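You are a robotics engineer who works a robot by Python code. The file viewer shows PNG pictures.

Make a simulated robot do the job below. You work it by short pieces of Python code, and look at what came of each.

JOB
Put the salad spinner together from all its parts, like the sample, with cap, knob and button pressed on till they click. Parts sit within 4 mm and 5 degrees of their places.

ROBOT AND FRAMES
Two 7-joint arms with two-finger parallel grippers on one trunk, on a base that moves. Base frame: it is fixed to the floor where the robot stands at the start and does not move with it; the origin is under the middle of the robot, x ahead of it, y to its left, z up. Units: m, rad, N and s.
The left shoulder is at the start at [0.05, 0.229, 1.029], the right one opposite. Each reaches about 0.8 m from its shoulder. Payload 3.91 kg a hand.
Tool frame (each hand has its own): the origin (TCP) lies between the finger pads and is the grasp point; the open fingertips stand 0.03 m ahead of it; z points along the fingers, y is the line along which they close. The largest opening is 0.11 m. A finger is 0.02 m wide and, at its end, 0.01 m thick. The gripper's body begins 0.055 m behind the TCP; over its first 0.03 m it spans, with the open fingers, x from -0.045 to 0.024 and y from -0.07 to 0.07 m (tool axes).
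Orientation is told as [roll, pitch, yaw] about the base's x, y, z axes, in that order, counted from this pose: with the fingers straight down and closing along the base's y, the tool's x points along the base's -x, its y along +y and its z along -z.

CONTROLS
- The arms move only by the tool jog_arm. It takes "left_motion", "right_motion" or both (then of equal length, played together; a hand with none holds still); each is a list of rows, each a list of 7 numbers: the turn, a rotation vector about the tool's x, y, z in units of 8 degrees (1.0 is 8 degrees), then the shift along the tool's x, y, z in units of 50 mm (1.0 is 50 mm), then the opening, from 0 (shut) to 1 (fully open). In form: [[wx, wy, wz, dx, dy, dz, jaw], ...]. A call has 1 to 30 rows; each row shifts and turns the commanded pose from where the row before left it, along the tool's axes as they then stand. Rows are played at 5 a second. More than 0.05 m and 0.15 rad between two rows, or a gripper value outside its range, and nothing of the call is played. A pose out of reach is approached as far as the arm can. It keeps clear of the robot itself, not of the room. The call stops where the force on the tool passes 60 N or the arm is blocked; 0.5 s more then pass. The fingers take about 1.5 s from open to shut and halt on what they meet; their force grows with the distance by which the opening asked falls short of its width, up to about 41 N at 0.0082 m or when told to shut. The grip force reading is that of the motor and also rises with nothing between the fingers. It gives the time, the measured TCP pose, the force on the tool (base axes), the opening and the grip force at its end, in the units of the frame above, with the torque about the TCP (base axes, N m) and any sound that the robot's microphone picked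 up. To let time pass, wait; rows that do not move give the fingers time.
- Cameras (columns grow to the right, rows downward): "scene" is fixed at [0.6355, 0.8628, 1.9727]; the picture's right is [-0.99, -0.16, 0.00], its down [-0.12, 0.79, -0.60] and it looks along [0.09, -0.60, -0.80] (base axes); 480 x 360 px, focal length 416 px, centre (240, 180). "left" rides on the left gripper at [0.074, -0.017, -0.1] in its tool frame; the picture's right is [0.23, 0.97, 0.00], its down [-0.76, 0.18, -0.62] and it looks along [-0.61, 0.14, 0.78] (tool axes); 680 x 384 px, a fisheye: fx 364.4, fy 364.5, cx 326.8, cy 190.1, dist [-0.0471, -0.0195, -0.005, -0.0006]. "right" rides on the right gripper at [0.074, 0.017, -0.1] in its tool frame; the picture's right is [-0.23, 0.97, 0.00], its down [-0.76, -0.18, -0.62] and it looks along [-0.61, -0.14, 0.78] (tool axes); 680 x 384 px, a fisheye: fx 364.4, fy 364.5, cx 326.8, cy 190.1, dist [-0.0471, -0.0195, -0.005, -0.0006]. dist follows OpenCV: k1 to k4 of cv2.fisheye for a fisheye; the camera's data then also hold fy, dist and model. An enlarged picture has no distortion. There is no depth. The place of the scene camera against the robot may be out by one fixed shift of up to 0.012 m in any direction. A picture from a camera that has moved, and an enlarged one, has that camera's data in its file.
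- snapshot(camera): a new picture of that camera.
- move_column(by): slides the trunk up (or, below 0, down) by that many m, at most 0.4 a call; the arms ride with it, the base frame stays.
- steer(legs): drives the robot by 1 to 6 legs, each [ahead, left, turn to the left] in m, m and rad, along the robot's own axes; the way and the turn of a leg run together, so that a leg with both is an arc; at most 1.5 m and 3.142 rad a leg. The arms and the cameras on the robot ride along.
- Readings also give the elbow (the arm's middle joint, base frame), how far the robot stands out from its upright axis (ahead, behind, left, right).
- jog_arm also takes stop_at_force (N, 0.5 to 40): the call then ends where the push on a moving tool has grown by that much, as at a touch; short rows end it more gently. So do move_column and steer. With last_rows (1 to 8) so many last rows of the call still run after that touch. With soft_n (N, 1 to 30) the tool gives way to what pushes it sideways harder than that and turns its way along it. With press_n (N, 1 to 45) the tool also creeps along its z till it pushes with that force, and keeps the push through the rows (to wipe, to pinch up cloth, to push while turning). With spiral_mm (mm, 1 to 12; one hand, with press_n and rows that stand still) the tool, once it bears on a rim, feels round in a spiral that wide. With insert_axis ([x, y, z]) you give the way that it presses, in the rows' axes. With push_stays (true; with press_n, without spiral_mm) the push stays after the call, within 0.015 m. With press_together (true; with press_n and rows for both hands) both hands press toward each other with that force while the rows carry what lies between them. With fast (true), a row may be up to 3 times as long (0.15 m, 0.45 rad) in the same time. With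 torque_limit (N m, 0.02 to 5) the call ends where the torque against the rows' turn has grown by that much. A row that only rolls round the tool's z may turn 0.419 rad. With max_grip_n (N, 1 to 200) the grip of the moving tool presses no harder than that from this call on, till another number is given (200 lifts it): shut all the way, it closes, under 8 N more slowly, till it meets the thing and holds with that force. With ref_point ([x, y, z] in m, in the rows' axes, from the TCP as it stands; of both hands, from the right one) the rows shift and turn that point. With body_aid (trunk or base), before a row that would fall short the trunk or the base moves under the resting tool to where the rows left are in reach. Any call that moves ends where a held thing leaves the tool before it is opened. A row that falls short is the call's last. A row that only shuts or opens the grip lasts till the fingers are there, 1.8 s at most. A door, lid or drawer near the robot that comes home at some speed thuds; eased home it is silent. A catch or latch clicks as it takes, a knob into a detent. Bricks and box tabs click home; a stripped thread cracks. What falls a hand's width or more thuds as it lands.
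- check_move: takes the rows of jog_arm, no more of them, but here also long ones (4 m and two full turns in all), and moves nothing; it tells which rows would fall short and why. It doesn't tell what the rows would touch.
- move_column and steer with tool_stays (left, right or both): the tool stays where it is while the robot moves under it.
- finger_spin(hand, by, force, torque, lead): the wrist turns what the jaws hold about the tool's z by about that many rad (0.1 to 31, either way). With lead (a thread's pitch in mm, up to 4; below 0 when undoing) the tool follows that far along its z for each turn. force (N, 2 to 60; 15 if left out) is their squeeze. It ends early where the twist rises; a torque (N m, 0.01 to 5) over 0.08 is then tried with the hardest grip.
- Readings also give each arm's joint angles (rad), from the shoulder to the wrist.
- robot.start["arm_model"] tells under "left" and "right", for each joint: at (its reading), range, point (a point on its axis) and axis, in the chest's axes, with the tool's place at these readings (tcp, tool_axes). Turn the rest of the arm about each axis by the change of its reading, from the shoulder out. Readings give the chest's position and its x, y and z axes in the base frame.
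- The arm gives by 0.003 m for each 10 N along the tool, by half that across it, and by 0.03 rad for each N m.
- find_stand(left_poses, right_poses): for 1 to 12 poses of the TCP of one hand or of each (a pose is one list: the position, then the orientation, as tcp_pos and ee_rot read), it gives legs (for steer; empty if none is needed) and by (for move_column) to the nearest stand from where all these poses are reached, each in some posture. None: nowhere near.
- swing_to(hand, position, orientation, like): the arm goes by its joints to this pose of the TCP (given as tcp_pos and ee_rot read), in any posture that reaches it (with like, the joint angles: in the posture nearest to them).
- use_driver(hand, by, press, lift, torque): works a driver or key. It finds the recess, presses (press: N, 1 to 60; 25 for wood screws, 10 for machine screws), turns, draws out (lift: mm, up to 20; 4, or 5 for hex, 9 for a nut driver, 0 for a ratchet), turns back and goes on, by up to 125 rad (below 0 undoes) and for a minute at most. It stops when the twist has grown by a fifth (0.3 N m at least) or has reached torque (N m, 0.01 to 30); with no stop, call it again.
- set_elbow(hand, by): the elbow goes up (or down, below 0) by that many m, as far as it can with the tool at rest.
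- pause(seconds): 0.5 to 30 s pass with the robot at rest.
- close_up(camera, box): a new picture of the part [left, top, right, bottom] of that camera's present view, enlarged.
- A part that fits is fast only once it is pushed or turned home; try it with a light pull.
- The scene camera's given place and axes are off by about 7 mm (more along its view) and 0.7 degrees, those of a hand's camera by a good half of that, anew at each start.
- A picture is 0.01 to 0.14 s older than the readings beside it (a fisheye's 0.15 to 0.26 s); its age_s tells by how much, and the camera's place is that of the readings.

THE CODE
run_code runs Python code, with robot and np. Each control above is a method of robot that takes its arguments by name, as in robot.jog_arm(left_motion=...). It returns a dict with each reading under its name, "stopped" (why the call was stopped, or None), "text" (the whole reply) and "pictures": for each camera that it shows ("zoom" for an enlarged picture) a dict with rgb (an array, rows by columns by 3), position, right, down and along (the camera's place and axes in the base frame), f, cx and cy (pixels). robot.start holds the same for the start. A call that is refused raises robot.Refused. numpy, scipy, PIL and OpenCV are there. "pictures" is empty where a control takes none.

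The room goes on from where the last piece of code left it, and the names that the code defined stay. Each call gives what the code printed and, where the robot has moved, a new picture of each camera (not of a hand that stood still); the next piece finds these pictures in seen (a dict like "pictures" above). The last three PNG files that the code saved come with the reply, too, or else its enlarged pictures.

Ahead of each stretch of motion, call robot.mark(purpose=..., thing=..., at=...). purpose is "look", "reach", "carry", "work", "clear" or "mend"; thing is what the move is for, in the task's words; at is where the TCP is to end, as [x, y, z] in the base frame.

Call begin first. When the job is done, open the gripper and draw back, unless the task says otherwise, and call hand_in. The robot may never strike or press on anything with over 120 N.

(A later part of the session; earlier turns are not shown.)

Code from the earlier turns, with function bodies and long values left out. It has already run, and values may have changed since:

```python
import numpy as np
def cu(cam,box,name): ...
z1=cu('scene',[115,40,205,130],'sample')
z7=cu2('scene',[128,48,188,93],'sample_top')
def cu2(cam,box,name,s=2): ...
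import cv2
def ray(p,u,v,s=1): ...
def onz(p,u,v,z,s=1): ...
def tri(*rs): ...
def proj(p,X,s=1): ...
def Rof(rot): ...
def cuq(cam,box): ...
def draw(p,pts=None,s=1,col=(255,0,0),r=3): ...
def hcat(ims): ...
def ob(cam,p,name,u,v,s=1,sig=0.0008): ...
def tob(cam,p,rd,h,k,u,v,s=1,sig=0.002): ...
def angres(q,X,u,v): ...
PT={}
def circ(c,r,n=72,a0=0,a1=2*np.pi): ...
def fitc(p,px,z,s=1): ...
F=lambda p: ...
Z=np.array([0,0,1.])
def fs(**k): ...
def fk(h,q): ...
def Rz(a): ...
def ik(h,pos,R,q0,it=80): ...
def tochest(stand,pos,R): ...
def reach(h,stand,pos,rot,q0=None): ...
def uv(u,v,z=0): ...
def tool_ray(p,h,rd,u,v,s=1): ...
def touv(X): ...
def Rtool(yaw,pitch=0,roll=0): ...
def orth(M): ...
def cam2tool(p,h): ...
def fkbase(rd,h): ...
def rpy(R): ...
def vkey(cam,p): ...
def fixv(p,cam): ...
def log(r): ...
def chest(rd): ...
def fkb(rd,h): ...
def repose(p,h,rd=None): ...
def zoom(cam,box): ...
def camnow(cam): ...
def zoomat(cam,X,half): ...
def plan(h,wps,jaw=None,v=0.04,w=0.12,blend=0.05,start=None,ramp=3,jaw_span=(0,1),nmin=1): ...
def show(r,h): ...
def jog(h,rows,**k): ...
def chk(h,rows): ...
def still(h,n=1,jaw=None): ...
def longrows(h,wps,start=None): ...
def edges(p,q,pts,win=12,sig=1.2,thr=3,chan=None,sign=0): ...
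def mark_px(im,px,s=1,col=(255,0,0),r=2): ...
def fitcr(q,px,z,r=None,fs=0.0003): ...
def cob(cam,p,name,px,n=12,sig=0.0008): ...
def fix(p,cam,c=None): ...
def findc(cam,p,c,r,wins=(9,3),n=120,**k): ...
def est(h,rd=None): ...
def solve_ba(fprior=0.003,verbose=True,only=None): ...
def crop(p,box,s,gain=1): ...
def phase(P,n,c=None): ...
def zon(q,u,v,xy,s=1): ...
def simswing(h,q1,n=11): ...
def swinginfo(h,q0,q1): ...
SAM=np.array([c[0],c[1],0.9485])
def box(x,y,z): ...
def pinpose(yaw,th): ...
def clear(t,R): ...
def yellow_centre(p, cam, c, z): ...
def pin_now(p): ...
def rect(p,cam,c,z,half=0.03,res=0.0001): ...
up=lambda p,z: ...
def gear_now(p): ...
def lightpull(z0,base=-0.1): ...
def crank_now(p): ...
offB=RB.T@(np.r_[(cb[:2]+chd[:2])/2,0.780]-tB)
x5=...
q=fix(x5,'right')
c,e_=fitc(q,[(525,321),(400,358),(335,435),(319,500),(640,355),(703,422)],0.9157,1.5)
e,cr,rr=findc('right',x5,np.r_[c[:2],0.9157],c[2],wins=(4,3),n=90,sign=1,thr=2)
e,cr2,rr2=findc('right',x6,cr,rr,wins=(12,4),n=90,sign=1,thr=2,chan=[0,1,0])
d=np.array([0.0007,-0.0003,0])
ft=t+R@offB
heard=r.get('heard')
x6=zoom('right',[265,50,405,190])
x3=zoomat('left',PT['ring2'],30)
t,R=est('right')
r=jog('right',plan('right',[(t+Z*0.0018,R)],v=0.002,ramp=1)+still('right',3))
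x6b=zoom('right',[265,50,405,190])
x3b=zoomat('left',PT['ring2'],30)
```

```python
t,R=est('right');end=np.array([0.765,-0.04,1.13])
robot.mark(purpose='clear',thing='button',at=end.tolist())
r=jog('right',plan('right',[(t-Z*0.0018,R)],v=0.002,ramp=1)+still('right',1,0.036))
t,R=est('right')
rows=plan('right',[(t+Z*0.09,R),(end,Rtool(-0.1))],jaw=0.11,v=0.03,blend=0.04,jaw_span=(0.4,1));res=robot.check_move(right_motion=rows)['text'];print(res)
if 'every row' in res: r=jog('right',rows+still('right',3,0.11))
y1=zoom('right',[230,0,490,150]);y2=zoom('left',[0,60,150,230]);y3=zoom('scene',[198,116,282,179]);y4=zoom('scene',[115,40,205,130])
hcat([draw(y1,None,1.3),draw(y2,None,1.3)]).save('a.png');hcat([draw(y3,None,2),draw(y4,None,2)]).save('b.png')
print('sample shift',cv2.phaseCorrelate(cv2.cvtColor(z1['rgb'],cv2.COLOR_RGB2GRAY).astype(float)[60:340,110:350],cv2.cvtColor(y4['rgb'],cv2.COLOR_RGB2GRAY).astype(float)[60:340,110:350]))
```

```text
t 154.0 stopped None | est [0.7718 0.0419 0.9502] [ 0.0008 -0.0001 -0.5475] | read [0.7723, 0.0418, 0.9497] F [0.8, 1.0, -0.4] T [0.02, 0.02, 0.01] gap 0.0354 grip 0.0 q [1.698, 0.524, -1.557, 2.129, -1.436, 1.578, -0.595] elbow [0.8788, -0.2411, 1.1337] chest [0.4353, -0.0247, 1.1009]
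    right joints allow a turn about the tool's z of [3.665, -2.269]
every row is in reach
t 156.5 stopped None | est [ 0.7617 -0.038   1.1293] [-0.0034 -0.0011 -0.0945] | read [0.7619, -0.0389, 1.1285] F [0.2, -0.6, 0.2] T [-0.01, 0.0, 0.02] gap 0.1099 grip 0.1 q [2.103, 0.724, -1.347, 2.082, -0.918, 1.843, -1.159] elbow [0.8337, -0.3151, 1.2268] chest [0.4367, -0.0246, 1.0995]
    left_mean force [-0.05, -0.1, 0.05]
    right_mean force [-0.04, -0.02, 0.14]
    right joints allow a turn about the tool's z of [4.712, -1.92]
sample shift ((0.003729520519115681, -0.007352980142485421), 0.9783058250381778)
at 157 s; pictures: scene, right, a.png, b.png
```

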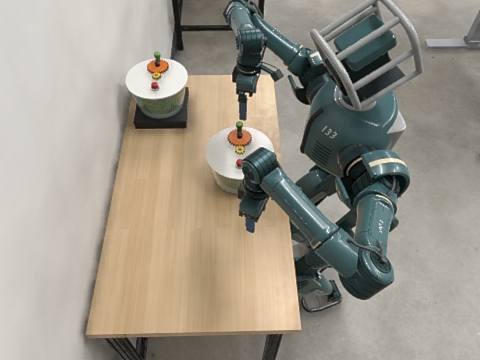

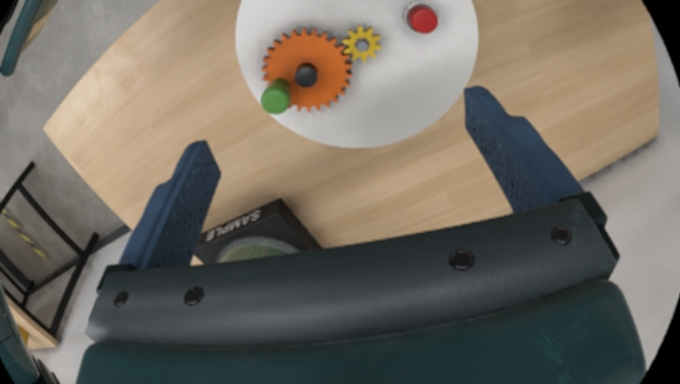

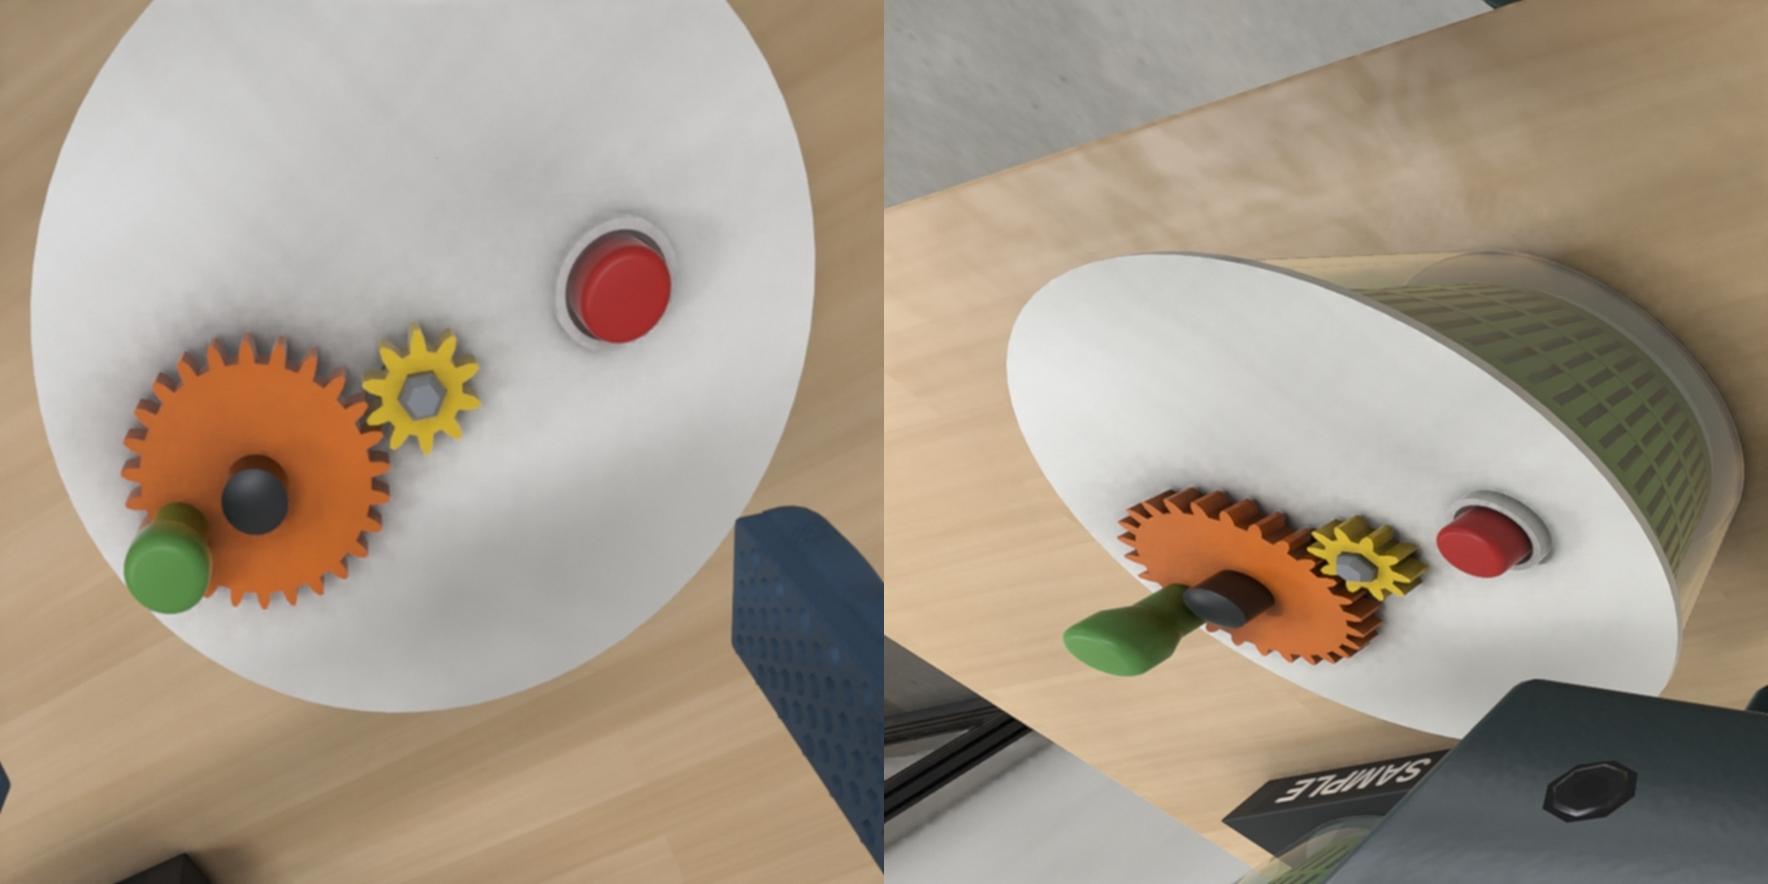

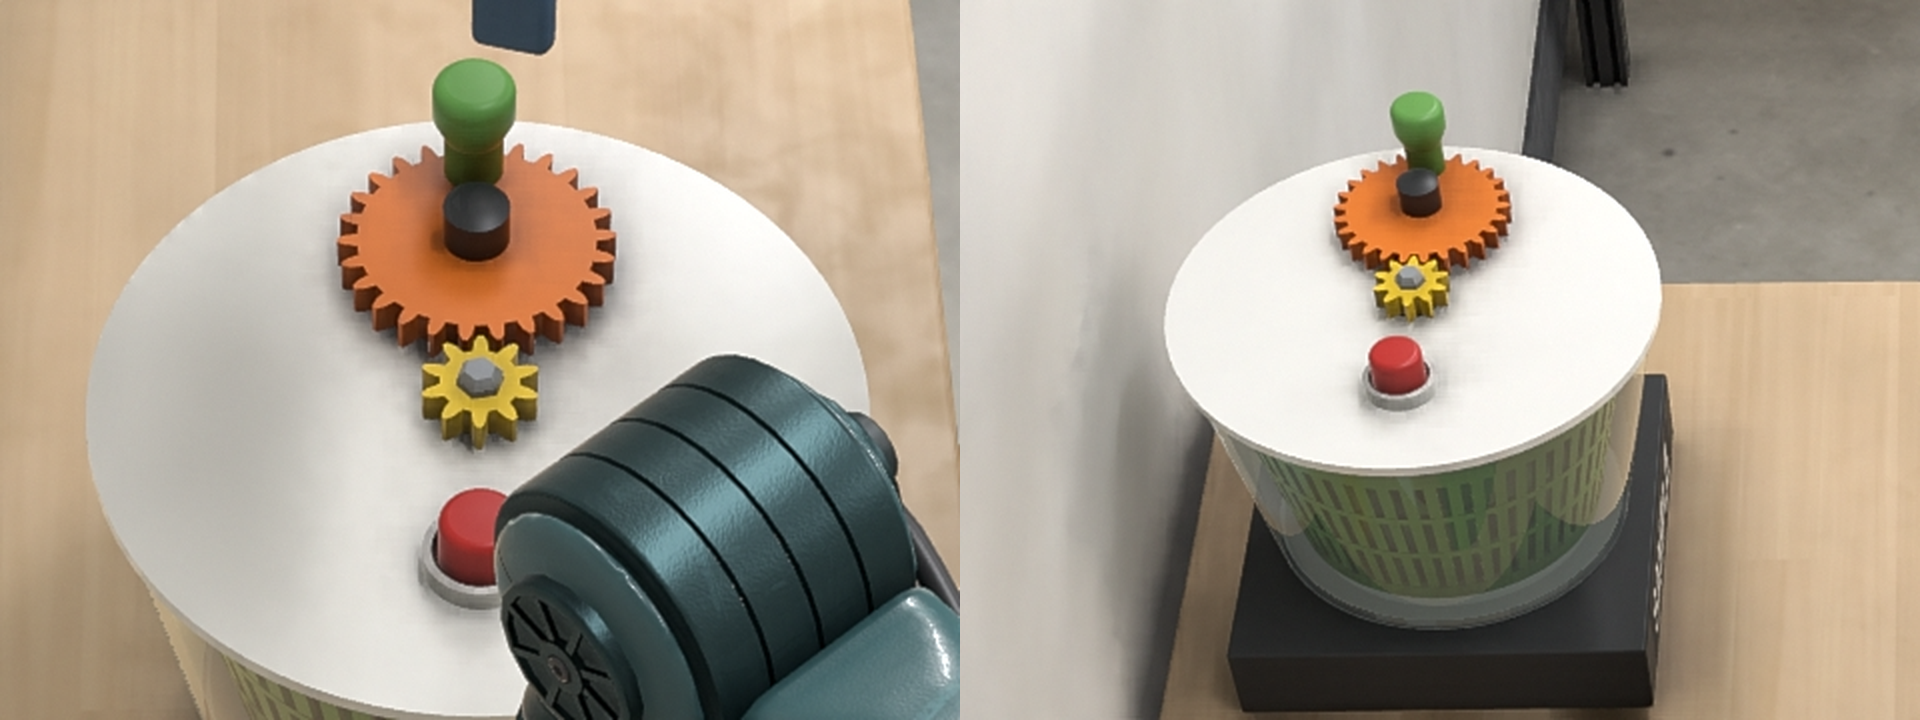

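```python
qa_,qb_,qc_=fix(y1,'right'),fix(y2,'left'),F(y3);T_={}
for n,a,b,c in(('knob',(163,578),(1103,652),(474,85)),('cap',(255,502),(1213,607),(477,207)),('shaft',(422,397),(1349,570),(479,372)),('button',(627,295),(1472,553),(479,516))):
    T_[n],e=tri(ray(qa_,*a,1.3),ray(qb_,b[0]-884,b[1],1.3),ray(qc_,*c,2));print(n,T_[n],np.round(e,4))
e,cl,rl_=findc('right',y1,np.array([0.782,-0.017,0.9088]),0.1145,chan=[-1,0,1.3],sign=-1)
for n,(u,v) in(('knob',(465,88)),('cap',(467,238)),('shaft',(451,419)),('button',(423,577))):
    X=T_[n]-cl+SAM;o,d=ray(F(z7),u,v,2);print(n,'off the sample by',round(float(np.linalg.norm(np.cross(X-o,d)))*1000,1),'mm')
```

```text
knob [ 0.7978 -0.1004  0.954 ] [0.0004 0.0008 0.0006]
cap [ 0.7917 -0.0706  0.9346] [0.0004 0.0006 0.0006]
shaft [ 0.7816 -0.0161  0.9249] [0.0007 0.0008 0.0006]
button [0.7722 0.0421 0.9299] [0.0008 0.0009 0.0005]
right circle [ 0.7827 -0.0172  0.9088] 0.1145 94
knob off the sample by 1.5 mm
cap off the sample by 1.5 mm
shaft off the sample by 1.2 mm
button off the sample by 0.8 mm
at 157 s; pictures: none, as the robot has not moved
```

Request:
hand_in()

```text
Handed in.
```

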